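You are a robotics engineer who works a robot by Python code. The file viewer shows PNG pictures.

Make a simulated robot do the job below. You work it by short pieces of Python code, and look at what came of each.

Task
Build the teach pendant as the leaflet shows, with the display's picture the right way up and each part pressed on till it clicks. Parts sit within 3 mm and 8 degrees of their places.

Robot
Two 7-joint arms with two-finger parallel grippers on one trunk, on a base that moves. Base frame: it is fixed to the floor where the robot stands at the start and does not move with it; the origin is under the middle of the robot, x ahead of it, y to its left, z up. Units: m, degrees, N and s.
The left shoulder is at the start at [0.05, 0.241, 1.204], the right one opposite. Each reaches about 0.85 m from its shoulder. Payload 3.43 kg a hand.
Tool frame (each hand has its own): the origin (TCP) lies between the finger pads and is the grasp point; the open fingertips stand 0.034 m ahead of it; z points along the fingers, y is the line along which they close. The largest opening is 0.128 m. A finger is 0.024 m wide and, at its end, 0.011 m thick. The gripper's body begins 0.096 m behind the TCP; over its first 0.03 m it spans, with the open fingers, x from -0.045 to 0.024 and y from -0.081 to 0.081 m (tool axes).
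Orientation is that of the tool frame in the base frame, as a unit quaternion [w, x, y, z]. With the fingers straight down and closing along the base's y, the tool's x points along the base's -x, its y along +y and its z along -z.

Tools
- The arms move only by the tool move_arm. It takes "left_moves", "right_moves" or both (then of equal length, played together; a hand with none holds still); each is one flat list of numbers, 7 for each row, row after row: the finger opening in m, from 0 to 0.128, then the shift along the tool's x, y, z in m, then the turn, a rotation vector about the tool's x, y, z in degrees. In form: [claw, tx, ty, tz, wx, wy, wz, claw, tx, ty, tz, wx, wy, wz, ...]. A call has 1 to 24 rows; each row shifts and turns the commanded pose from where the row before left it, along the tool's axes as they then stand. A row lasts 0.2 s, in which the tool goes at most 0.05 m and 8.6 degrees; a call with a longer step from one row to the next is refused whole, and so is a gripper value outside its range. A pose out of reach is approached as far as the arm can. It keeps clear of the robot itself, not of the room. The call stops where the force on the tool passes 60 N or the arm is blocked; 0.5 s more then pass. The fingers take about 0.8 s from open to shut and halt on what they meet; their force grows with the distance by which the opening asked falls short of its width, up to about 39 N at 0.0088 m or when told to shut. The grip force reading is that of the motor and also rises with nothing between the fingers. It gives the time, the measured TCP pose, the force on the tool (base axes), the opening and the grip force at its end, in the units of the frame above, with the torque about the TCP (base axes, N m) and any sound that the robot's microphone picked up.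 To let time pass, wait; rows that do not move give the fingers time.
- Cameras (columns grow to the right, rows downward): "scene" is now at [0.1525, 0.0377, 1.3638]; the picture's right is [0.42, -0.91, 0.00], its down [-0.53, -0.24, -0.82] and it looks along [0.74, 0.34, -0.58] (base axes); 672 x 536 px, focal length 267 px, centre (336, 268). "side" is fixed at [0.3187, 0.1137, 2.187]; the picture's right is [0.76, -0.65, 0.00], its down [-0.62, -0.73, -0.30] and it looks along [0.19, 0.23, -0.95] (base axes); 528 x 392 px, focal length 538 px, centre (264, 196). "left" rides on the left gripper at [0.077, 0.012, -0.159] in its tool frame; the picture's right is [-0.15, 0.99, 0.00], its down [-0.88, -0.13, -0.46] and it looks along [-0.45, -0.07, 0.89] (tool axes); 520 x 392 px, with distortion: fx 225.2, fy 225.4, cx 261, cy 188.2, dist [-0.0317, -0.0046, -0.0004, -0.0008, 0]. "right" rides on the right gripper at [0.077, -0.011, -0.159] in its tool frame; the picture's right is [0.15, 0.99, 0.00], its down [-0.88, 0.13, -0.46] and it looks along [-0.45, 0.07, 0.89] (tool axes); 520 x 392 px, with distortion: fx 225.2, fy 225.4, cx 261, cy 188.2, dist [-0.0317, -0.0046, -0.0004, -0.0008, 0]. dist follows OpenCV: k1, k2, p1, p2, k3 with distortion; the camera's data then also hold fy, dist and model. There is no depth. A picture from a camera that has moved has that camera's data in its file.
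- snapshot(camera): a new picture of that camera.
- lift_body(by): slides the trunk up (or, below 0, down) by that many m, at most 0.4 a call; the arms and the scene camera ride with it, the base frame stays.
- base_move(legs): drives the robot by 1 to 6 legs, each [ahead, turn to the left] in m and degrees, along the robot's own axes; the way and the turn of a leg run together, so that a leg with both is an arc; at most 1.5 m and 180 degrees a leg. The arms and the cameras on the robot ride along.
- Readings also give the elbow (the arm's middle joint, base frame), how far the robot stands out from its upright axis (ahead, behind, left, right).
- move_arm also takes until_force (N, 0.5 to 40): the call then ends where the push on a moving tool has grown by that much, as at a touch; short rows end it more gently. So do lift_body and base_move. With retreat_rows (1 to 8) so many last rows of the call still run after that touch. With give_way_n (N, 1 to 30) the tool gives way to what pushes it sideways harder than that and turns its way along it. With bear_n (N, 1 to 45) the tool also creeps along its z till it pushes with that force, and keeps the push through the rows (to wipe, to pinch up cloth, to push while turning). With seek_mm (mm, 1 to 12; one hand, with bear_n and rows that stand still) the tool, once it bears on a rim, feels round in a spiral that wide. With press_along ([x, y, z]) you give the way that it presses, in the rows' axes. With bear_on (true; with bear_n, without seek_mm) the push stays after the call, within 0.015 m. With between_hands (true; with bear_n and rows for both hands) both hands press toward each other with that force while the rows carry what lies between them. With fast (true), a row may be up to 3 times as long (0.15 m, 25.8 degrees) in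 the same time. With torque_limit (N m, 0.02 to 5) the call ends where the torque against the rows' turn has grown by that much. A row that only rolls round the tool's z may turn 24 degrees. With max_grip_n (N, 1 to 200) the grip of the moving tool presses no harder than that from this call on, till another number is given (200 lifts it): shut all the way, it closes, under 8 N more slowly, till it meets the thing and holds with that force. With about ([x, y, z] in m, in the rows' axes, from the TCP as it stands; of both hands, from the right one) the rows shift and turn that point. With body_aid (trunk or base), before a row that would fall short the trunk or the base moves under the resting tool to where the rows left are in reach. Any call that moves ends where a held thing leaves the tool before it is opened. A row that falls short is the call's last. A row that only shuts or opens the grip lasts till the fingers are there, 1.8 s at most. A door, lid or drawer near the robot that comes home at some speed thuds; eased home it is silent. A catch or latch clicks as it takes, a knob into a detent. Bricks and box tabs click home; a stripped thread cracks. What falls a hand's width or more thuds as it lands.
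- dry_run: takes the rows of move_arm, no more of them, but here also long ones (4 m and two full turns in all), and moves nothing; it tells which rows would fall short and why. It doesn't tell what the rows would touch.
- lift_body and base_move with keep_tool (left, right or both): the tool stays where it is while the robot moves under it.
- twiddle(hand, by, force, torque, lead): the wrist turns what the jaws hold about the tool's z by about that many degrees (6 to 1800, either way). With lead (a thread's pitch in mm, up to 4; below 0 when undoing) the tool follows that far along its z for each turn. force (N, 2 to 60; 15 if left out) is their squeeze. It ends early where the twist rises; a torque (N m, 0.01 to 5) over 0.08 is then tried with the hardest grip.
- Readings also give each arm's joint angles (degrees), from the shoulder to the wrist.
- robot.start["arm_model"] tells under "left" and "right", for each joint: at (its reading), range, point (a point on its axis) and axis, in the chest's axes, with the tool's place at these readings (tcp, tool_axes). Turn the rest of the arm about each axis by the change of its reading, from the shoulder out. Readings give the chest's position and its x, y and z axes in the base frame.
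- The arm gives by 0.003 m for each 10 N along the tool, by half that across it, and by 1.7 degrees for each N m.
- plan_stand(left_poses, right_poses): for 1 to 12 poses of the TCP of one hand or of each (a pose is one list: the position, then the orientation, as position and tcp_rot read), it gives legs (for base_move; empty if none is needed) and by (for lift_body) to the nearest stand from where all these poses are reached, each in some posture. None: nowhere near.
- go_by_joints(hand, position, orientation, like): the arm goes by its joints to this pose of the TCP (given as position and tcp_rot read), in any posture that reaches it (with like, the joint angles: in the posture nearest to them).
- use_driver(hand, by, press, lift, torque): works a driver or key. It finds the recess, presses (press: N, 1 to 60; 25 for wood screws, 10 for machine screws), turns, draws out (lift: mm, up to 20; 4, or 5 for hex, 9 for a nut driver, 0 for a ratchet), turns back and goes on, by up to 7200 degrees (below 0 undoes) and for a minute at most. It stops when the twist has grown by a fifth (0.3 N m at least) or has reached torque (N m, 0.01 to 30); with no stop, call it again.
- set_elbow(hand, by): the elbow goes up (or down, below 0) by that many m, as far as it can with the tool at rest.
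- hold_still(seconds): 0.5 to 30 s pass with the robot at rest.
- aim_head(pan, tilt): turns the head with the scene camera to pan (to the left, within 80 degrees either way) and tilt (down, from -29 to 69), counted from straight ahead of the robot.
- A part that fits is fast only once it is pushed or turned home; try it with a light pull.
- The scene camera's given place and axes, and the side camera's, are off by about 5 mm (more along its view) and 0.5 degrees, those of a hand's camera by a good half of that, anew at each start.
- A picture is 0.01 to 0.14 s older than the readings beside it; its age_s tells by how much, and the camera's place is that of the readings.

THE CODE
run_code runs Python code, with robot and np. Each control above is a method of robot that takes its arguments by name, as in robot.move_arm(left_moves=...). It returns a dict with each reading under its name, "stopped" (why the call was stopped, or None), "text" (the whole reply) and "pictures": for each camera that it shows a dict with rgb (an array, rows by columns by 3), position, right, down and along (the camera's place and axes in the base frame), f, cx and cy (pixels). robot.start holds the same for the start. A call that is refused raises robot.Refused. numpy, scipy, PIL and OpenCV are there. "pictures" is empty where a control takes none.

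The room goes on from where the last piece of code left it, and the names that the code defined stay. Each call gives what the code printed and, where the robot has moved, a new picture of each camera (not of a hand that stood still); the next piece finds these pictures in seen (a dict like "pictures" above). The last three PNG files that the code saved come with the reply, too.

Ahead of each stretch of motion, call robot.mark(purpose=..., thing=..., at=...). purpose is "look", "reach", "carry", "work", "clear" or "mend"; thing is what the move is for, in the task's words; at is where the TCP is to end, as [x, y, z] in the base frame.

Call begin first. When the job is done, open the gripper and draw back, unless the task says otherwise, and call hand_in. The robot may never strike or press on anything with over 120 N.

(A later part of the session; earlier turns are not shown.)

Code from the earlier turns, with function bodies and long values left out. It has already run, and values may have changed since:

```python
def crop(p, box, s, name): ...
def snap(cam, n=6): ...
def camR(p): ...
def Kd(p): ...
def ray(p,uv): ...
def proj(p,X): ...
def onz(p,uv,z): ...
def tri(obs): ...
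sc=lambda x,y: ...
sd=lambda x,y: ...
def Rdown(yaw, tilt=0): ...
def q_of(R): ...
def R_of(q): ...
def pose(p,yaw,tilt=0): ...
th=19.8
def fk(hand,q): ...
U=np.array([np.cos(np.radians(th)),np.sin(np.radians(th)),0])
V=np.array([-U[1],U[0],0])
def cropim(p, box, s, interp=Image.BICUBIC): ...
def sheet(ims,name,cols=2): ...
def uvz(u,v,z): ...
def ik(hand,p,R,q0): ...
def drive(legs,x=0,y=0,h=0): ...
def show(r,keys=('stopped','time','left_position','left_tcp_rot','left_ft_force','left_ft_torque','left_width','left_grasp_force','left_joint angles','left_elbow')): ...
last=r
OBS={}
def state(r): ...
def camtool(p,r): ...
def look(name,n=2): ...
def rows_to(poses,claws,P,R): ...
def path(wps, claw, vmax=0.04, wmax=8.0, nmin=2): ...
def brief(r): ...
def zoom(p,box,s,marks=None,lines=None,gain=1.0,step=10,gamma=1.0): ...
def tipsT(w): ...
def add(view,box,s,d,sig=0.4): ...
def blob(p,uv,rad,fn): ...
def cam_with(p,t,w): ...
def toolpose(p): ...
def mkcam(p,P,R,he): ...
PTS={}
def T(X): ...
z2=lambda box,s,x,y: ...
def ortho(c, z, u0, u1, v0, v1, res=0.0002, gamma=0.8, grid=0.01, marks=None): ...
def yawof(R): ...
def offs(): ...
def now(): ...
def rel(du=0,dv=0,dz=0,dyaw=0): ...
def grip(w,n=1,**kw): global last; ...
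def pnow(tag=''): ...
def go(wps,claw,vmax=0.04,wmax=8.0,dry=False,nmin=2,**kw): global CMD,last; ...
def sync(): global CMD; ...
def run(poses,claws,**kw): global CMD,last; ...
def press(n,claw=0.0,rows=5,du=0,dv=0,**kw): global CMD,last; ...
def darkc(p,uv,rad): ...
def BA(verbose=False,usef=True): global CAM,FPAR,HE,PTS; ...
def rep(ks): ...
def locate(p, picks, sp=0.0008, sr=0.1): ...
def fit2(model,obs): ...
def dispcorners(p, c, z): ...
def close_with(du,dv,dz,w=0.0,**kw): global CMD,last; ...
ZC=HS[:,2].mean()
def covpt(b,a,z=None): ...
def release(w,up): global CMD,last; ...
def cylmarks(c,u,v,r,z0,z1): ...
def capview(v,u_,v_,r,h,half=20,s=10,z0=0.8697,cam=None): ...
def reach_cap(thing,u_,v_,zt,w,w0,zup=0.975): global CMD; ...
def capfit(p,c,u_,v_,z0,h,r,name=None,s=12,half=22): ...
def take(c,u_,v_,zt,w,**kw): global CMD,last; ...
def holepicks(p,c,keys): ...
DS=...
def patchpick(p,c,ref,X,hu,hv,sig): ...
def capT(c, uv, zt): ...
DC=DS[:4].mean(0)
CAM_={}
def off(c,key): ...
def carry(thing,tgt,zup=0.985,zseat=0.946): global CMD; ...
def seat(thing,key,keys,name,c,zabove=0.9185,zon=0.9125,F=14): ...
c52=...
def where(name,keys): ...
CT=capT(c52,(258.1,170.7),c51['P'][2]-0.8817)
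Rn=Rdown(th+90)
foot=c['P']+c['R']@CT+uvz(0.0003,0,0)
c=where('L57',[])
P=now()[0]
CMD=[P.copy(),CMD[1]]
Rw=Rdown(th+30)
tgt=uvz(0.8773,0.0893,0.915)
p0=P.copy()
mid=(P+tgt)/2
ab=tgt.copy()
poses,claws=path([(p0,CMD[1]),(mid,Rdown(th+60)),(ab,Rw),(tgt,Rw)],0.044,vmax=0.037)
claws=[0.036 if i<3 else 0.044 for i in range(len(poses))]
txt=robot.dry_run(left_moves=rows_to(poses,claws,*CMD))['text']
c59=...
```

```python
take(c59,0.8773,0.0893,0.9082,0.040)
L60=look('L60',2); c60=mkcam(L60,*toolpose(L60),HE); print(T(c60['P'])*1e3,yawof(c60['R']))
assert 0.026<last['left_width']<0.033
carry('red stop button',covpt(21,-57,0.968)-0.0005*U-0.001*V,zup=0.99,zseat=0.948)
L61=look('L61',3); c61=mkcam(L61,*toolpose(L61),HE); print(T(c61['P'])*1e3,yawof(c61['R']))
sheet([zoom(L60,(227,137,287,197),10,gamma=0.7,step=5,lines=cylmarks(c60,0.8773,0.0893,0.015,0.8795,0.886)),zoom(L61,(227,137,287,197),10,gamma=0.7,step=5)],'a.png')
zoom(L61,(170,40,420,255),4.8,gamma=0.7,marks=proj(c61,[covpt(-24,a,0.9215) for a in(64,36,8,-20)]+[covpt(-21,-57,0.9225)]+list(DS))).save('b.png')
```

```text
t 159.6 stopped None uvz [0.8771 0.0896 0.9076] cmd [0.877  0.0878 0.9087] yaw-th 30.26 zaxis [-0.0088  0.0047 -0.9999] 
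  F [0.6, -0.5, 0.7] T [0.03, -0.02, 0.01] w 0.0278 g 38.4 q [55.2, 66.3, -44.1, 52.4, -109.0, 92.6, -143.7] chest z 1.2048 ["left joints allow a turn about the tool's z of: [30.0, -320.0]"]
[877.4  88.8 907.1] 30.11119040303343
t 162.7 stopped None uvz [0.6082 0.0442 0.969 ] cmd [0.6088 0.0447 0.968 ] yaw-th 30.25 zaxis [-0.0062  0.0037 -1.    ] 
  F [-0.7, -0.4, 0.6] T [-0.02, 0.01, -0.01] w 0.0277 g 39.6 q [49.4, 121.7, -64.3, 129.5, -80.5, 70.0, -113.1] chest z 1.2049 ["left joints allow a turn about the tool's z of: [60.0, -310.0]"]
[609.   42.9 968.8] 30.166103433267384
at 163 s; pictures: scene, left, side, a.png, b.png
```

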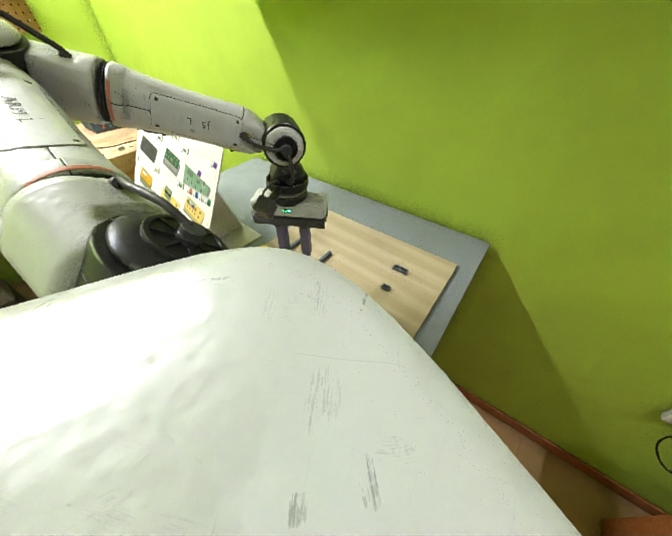

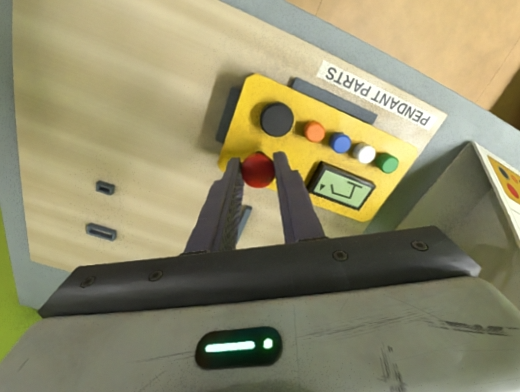

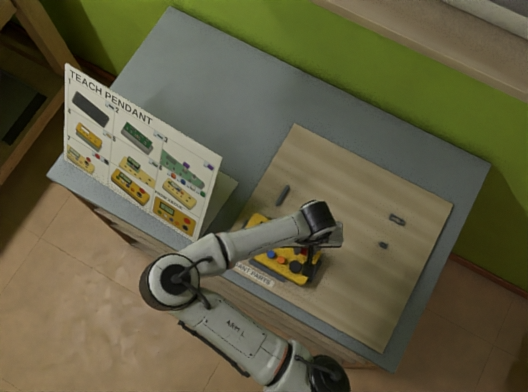

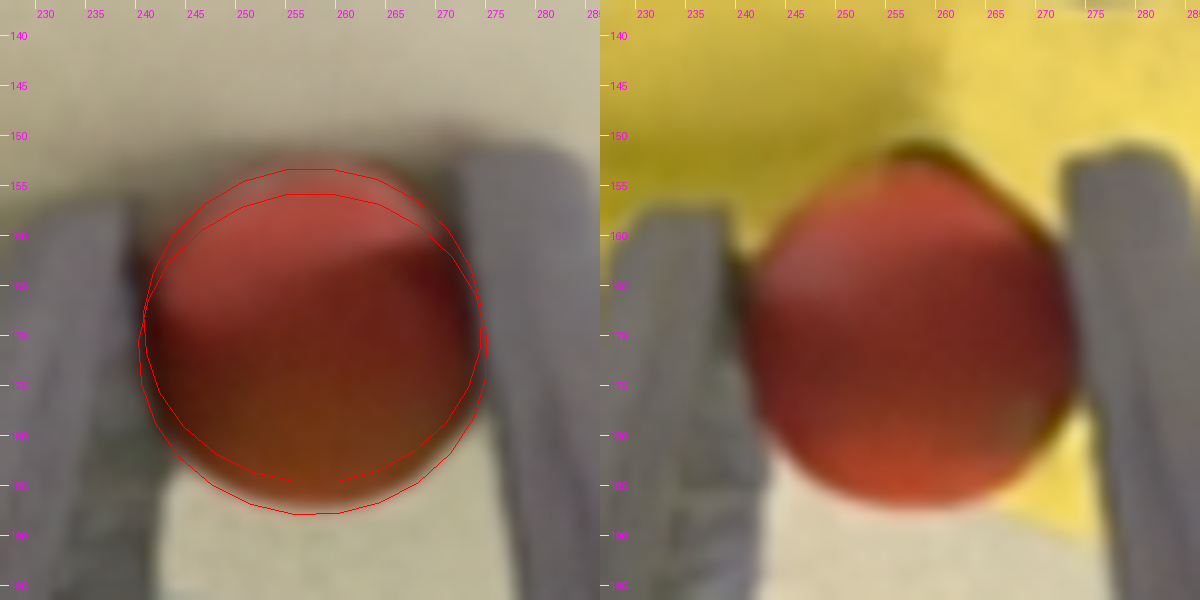

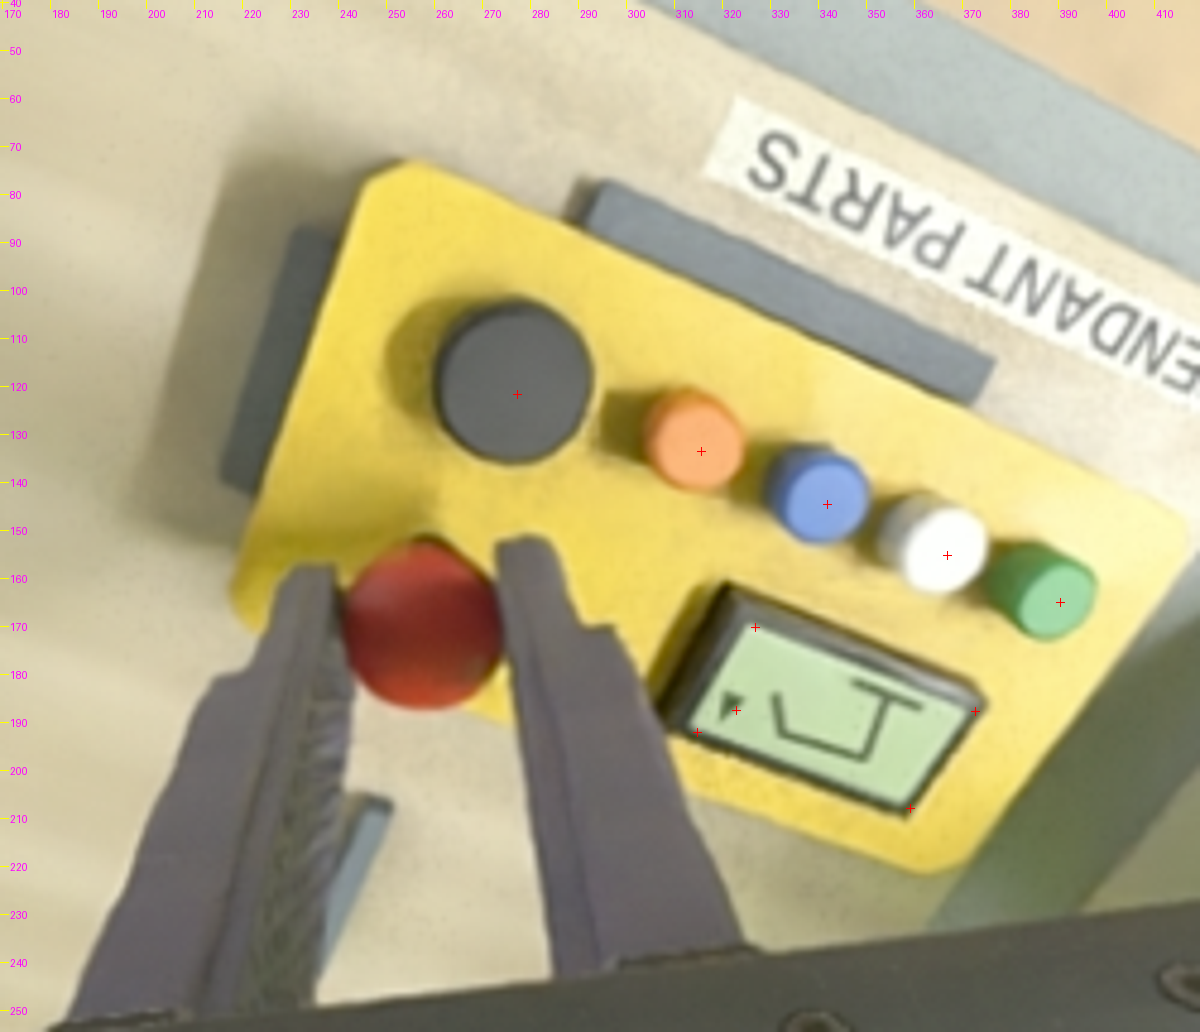

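```python
B=(170,40); zz=lambda x,y:z2(B,4.8,x,y)
pk=[(covpt(-21,-57,0.9222),zz(514,385),0.4)]+[(covpt(-24,a,0.9215),zz(*p),0.5) for a,p in[(-20,(696,446)),(8,(822,500)),(36,(940,550)),(64,(1053,598))]]
pk+=[(np.r_[DS[i][:2],0.919],zz(*p),0.6) for i,p in[(1,(746,622)),(2,(968,707)),(3,(903,805)),(4,(730,706))]]
c61=locate(L61,pk,sp=0.0015)
print('knob',T(onz(c61,zz(514,385),0.9222))*1e3,'label',T(onz(c61,[zz(737,94),zz(702,175)],0.8699))*1e3,T([PTS['labFR'],PTS['labBR']])*1e3)
print('corner',T(onz(c61,[zz(365,183),zz(413,159)],ZC))*1e3,T([covpt(-43,-95),covpt(-50,-88)])*1e3)
CT=capT(c61,(257.6,169.9),c60['P'][2]-0.8825); CT[2]+=0.0128; print(CT*1e3)
PATCH=[(covpt(-21,-57,0.9222),c61,0.017,0.017,0.25),(covpt(-24,-20,0.9215),c61,0.011,0.011,0.35),(covpt(-24,8,0.9215),c61,0.011,0.011,0.4),(DC,c61,0.013,0.027,0.25)]
d=off(c61,'sE')
go([rel(d[0]*0.7,d[1]*0.7,-0.011)],0.0,vmax=0.004)
c=where('L62',[]); d=off(c,'sE')
```

```text
locate shift [0.5 1.2 1.3] res [0.74 0.14 0.28 0.21 0.13 0.6  0.23 0.47 0.25] P [609.5  44.2 970.2] yaw 30.26 tilt [-0.2693  0.3438]
knob [566.7  45.6 922.2] label [[501.6  72.4 869.9]
 [518.2  72.8 869.9]] [[500.8  72.  869.5]
 [517.   71.9 869.8]]
corner [[545.7   7.7 908.4]
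 [538.7  14.4 908.4]] [[545.5   7.3 908.4]
 [538.5  14.3 908.4]]
[ 0.7313  0.1964 37.3709]
foot [608.6  44.2 932.8] to go [0.7 1.5]
t 163.8 stopped None uvz [0.6107 0.0463 0.9583] cmd [0.6093 0.0457 0.957 ] yaw-th 30.25 zaxis [-0.0062  0.0037 -1.    ] 
  F [0.7, -0.7, 0.9] T [0.0, -0.04, 0.05] w 0.0277 g 38.6 q [48.7, 120.9, -66.0, 129.0, -82.0, 68.2, -113.0] chest z 1.2049 ["left joints allow a turn about the tool's z of: [60.0, -310.0]"]
locate shift [-0.6  0.4  0.5] res [0.1  0.08 0.36 0.09] P [610.9  46.  958.7] yaw 30.17 tilt [-0.3839  0.2922]
foot [609.9  45.9 921.3] to go [-0.6 -0.3]
at 164 s; pictures: scene, left, side
```

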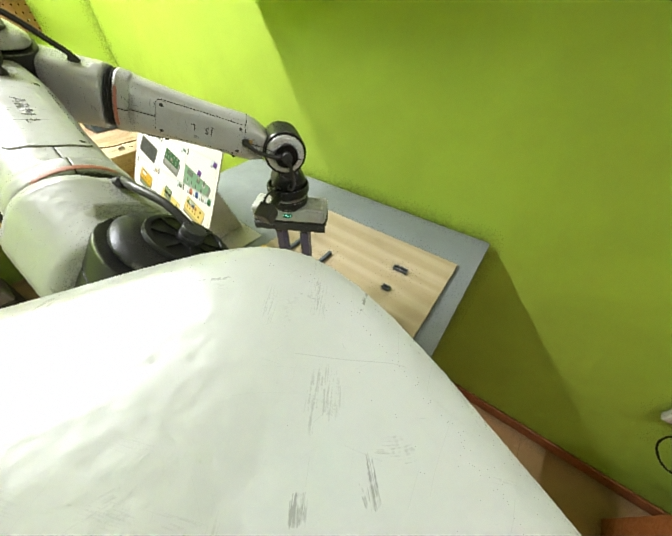

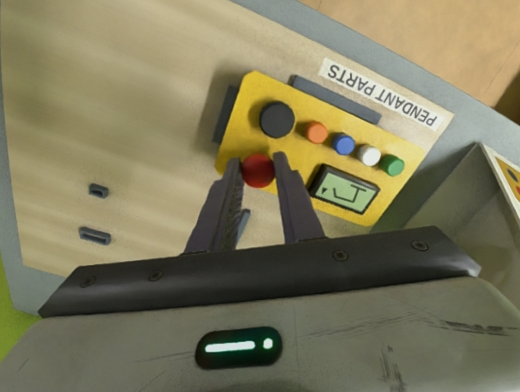

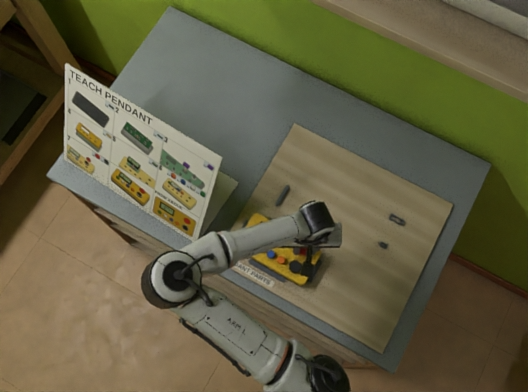

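```python
go([rel(-0.001,-0.0002,-0.003)],0.0,vmax=0.002)
c=where('L63',[]); d=off(c,'sE'); d[0]-=0.0005
assert np.hypot(d[0],d[1])<0.002
go([rel(d[0]*0.7,d[1]*0.7,-0.001),rel(d[0]*0.7,d[1]*0.7,-0.012)],0.0,vmax=0.0015,until_force=5)
c=where('L64',[]); d=off(c,'sE')
zoom(OBS['L64'],(190,80,350,230),6,gamma=0.7).save('a.png')
```

```text
t 164.6 stopped None uvz [0.6083 0.0459 0.9569] cmd [0.6083 0.0455 0.954 ] yaw-th 30.25 zaxis [-0.0062  0.0037 -1.    ] 
  F [-0.1, -0.1, 0.1] T [0.0, 0.0, 0.01] w 0.0277 g 38.7 q [48.6, 120.8, -66.3, 129.2, -82.4, 67.8, -112.7] chest z 1.2049 ["left joints allow a turn about the tool's z of: [60.0, -310.0]"]
locate shift [0.8 0.4 0.4] res [0.05 0.22 0.13 0.11] P [610.1  45.3 956.9] yaw 30.14 tilt [-0.3495  0.3266]
foot [609.1  45.3 919.6] to go [0.2 0.4]
t 166.9 stopped stopped in row 9 (left hand): the force on the tool changed by as much as was asked; the commanded pose now lies on the row's line, as far along as the tool got uvz [0.6078 0.0453 0.9484] cmd [0.6081 0.0458 0.9484] yaw-th 30.25 zaxis [-0.0062  0.0037 -1.    ] 
  F [0.2, 0.4, 1.9] T [-0.02, 0.01, 0.04] w 0.0277 g 38.7 q [48.0, 120.3, -67.4, 129.2, -83.5, 66.5, -112.3] chest z 1.2049 ["left joints allow a turn about the tool's z of: [60.0, -310.0]", "stopped in row 9 (left hand): the force on the tool changed by as much as was asked; the commanded pose now lies on the row's line, as far along as the tool got"]
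locate shift [0.3 0.6 0.4] res [0.11 0.21 0.2  0.16] P [609.7  45.3 948.9] yaw 30.14 tilt [-0.3495  0.3094]
foot [608.8  45.3 911.5] to go [0.6 0.4]
at 167 s; pictures: scene, left, side, a.png
```

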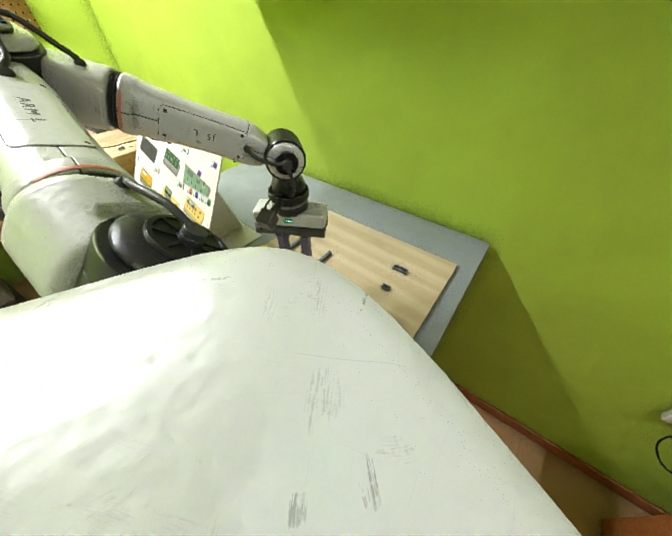

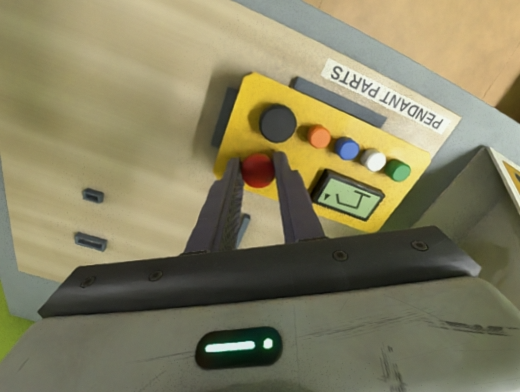

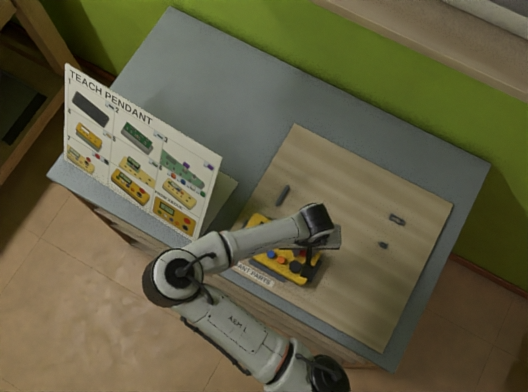

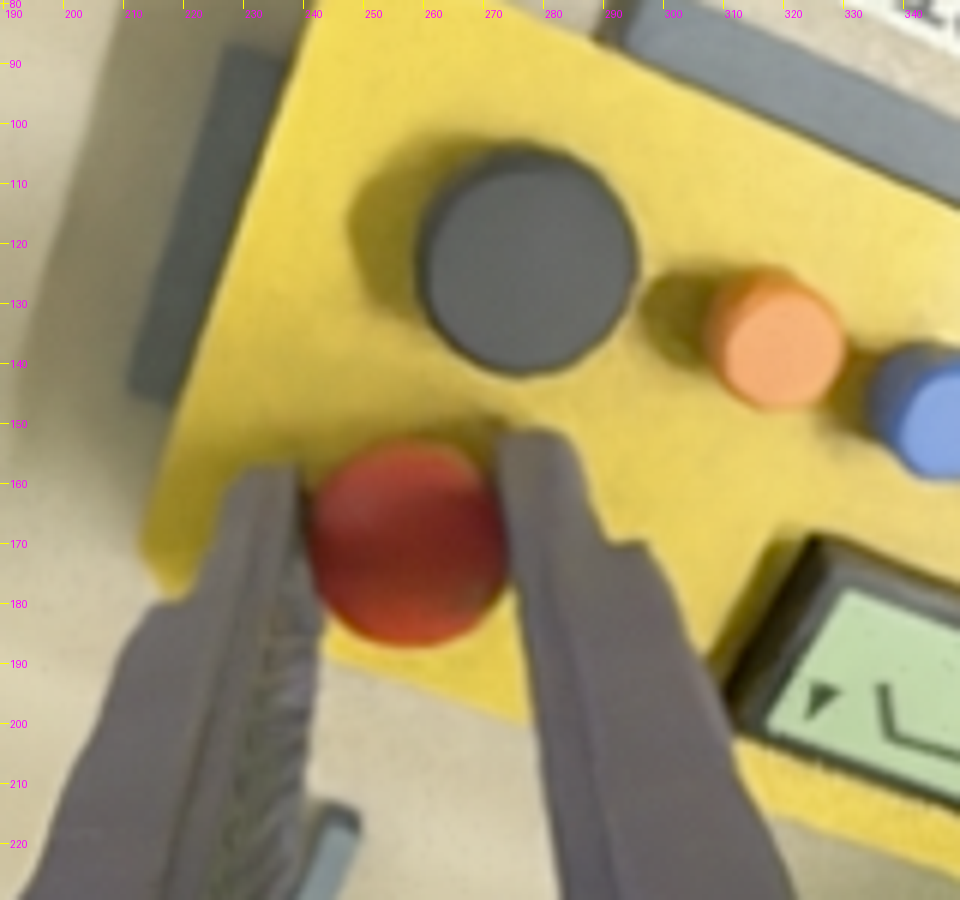

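```python
robot.mark(purpose='work',thing='red stop button',at=[float(a) for a in covpt(21,-57,0.947)])
press(18,rows=4)
c=where('L65',[]); d=off(c,'sE')
```

```text
t 167.9 stopped None uvz [0.6095 0.0449 0.9461] cmd [0.6081 0.0458 0.94  ] yaw-th 30.25 zaxis [-0.0087  0.0092 -0.9999] 
  F [-1.7, -0.2, 18.6] T [0.08, 0.24, -0.05] w 0.0277 g 38.7 q [47.6, 119.9, -67.5, 129.1, -84.1, 66.4, -111.9] chest z 1.2054 ['left_mean force: [-0.9, 0.0, 12.84]', 'right_mean force: [-0.13, 0.03, -0.07]', "left joints allow a turn about the tool's z of: [60.0, -280.0]", 'heard: snap']
locate shift [0.5 0.9 1.2] res [0.14 0.15 0.29 0.12] P [609.8  45.6 947.1] yaw 30.22 tilt [-0.2865  0.6818]
foot [608.9  45.8 909.7] to go [ 0.5 -0.1]
at 168 s; pictures: scene, side
```

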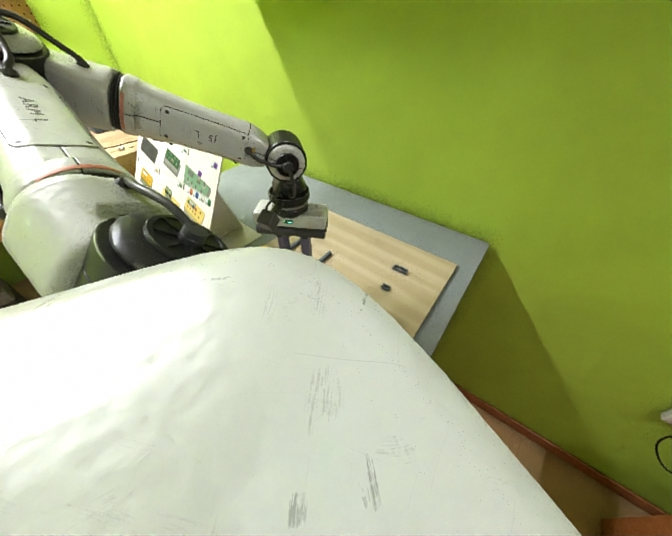

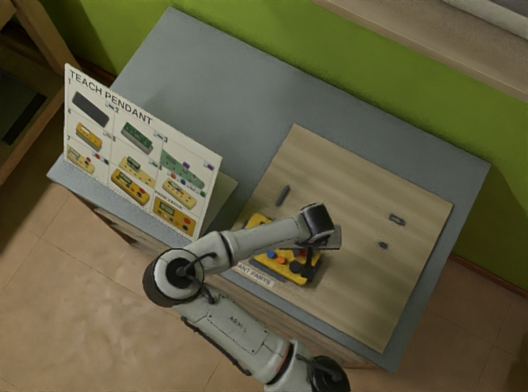

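```python
end=uvz(0.70,-0.08,1.06)
robot.mark(purpose='clear',thing='teach pendant',at=[float(a) for a in end])
release(0.040,0.007)
P=now()[0]; CMD=[P.copy(),CMD[1]]
poses,claws=path([(P+[0,0,0.045],CMD[1]),(end,CMD[1])],0.128,vmax=0.035)
claws=[0.04 if i<3 else 0.128 for i in range(len(poses))]
run(poses,claws)
LF=look('LF',3); cf=mkcam(LF,*toolpose(LF),HE)
mk=[T(covpt(-24,a))[:2].tolist()+[0.0085] for a in(64,36,8,-20)]+[T(covpt(b,-57))[:2].tolist()+[0.0145] for b in(-21,21)]
ortho(cf,0.9215,0.52,0.66,-0.01,0.215,marks=mk).save('a.png')
SF=snap('side',3)
crop(SF,(50,50,480,380),3,'b.png')
zoom(LF,(300,20,520,230),5,gamma=0.8).save('c.png')
```

```text
t 169.0 stopped None uvz [0.6079 0.0475 0.9477] cmd [0.6081 0.0458 0.947 ] yaw-th 30.10 zaxis [-0.0035  0.0028 -1.    ] 
  F [0.1, -0.8, -0.1] T [0.0, 0.0, 0.0] w 0.0398 g 0.1 q [47.8, 120.5, -67.8, 129.3, -83.7, 65.8, -112.4] chest z 1.2052 ["left joints allow a turn about the tool's z of: [60.0, -310.0]"]
t 171.3 stopped None uvz [ 0.7028 -0.0818  1.0577] cmd [ 0.7  -0.08  1.06] yaw-th 30.10 zaxis [-0.0035  0.0028 -1.    ] 
  F [-0.4, 0.3, -0.6] T [0.02, 0.0, 0.01] w 0.1279 g 0.2 q [51.0, 76.3, -28.2, 113.9, -88.4, 115.2, -90.8] chest z 1.2057 ["left joints allow a turn about the tool's z of: [80.0, -260.0]"]
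at 171 s; pictures: scene, left, side, a.png, b.png, c.png
```

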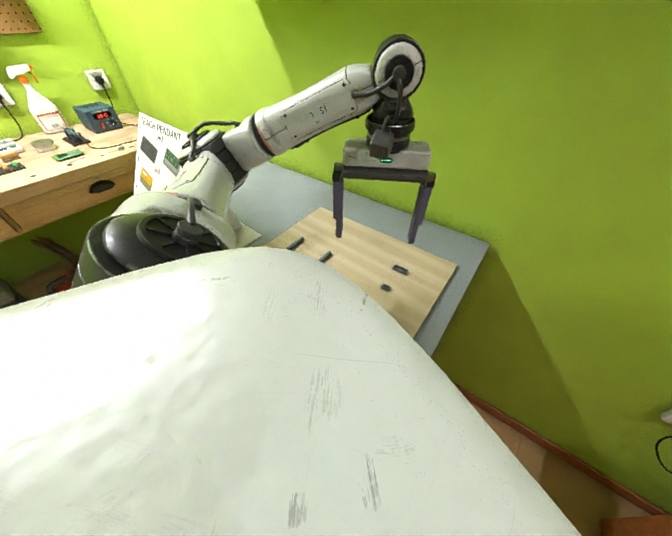

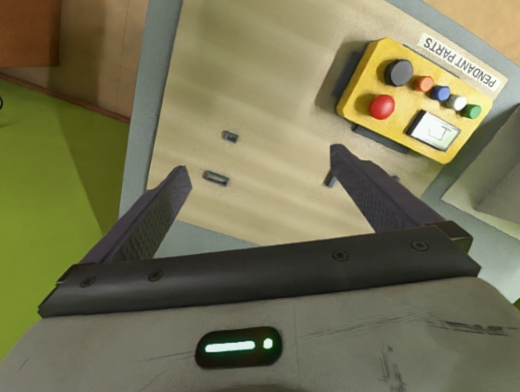

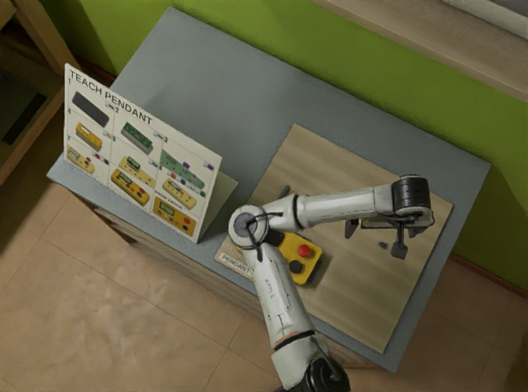

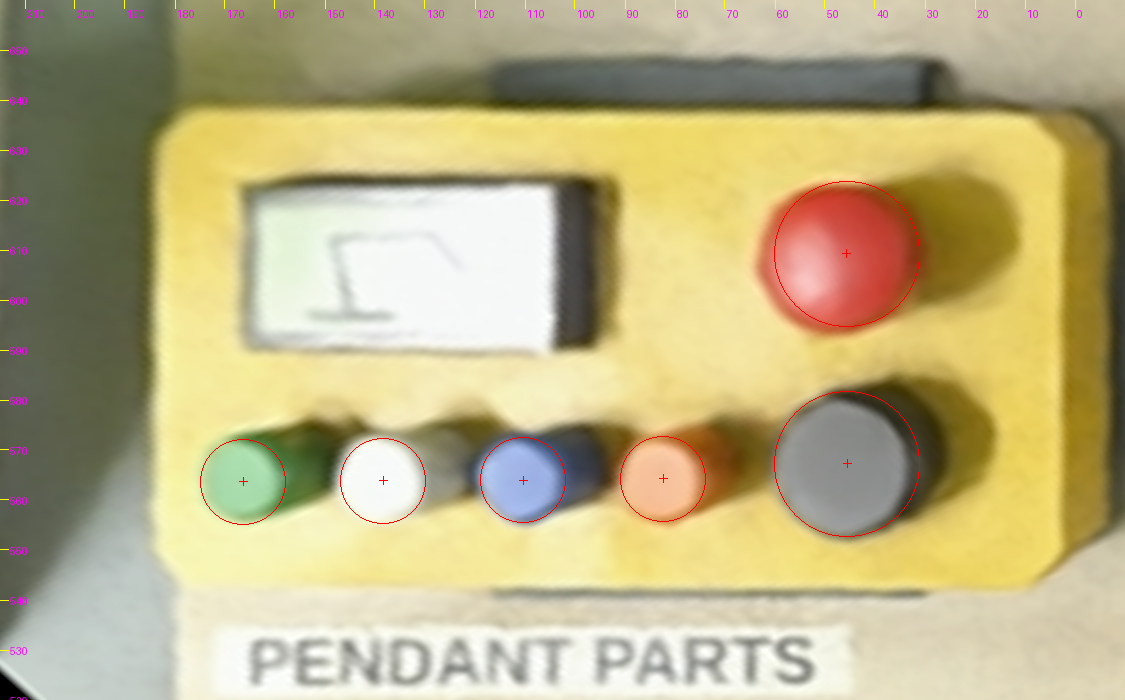

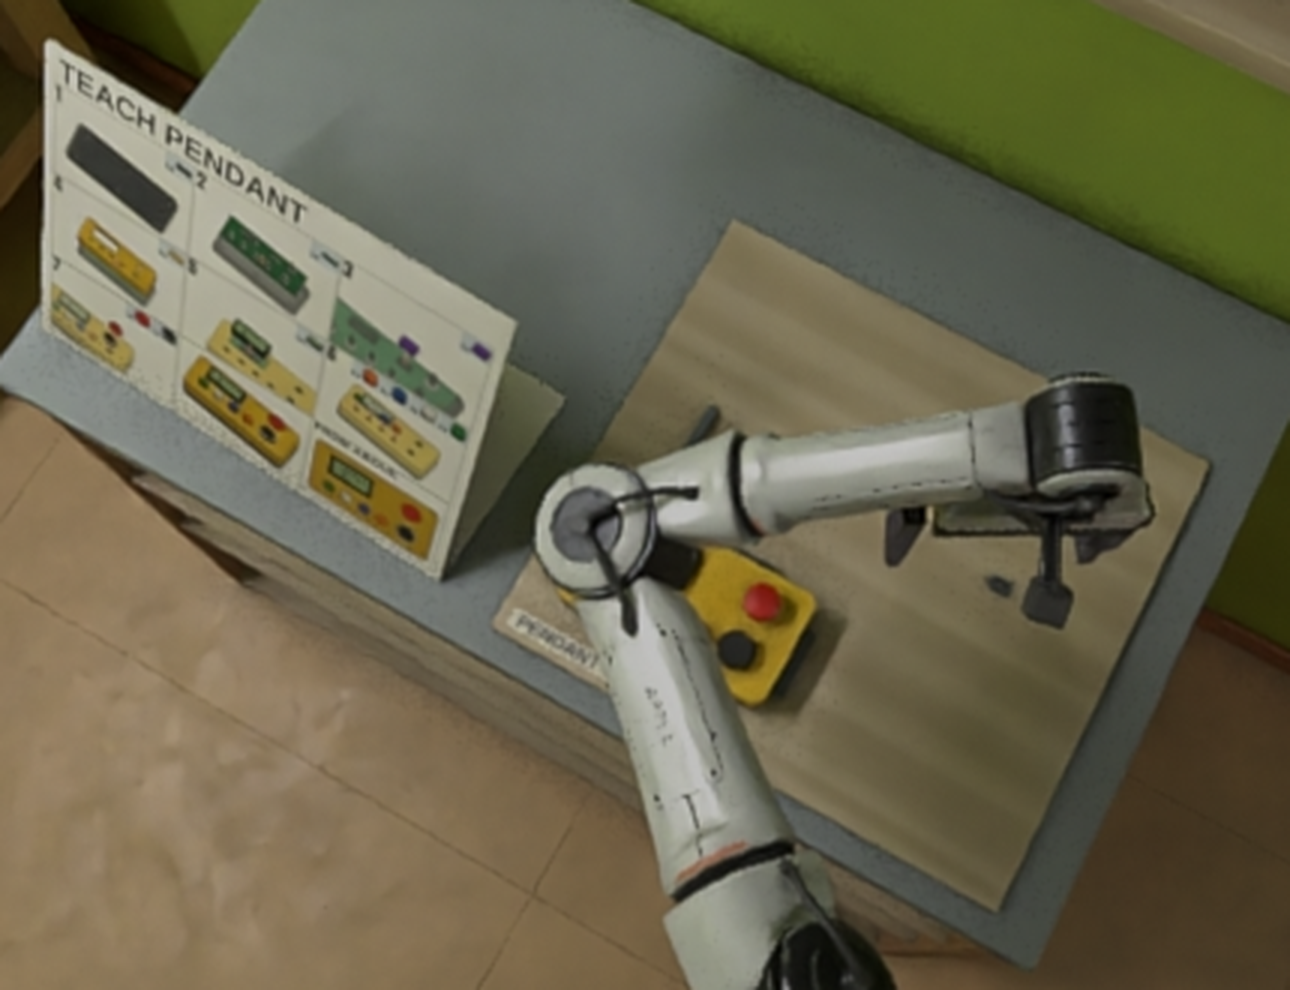

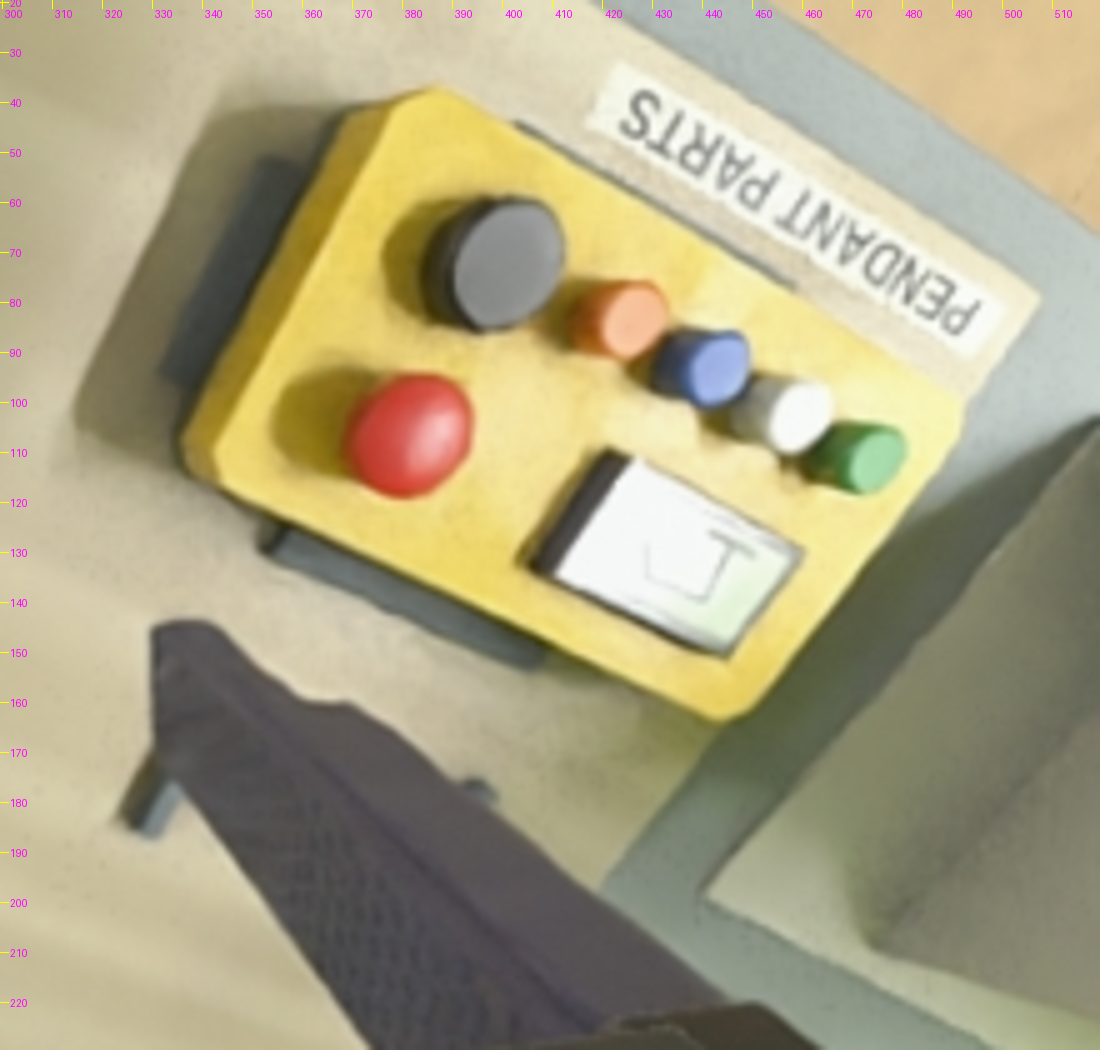

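Request:
hand_in()

```text
Handed in.
```

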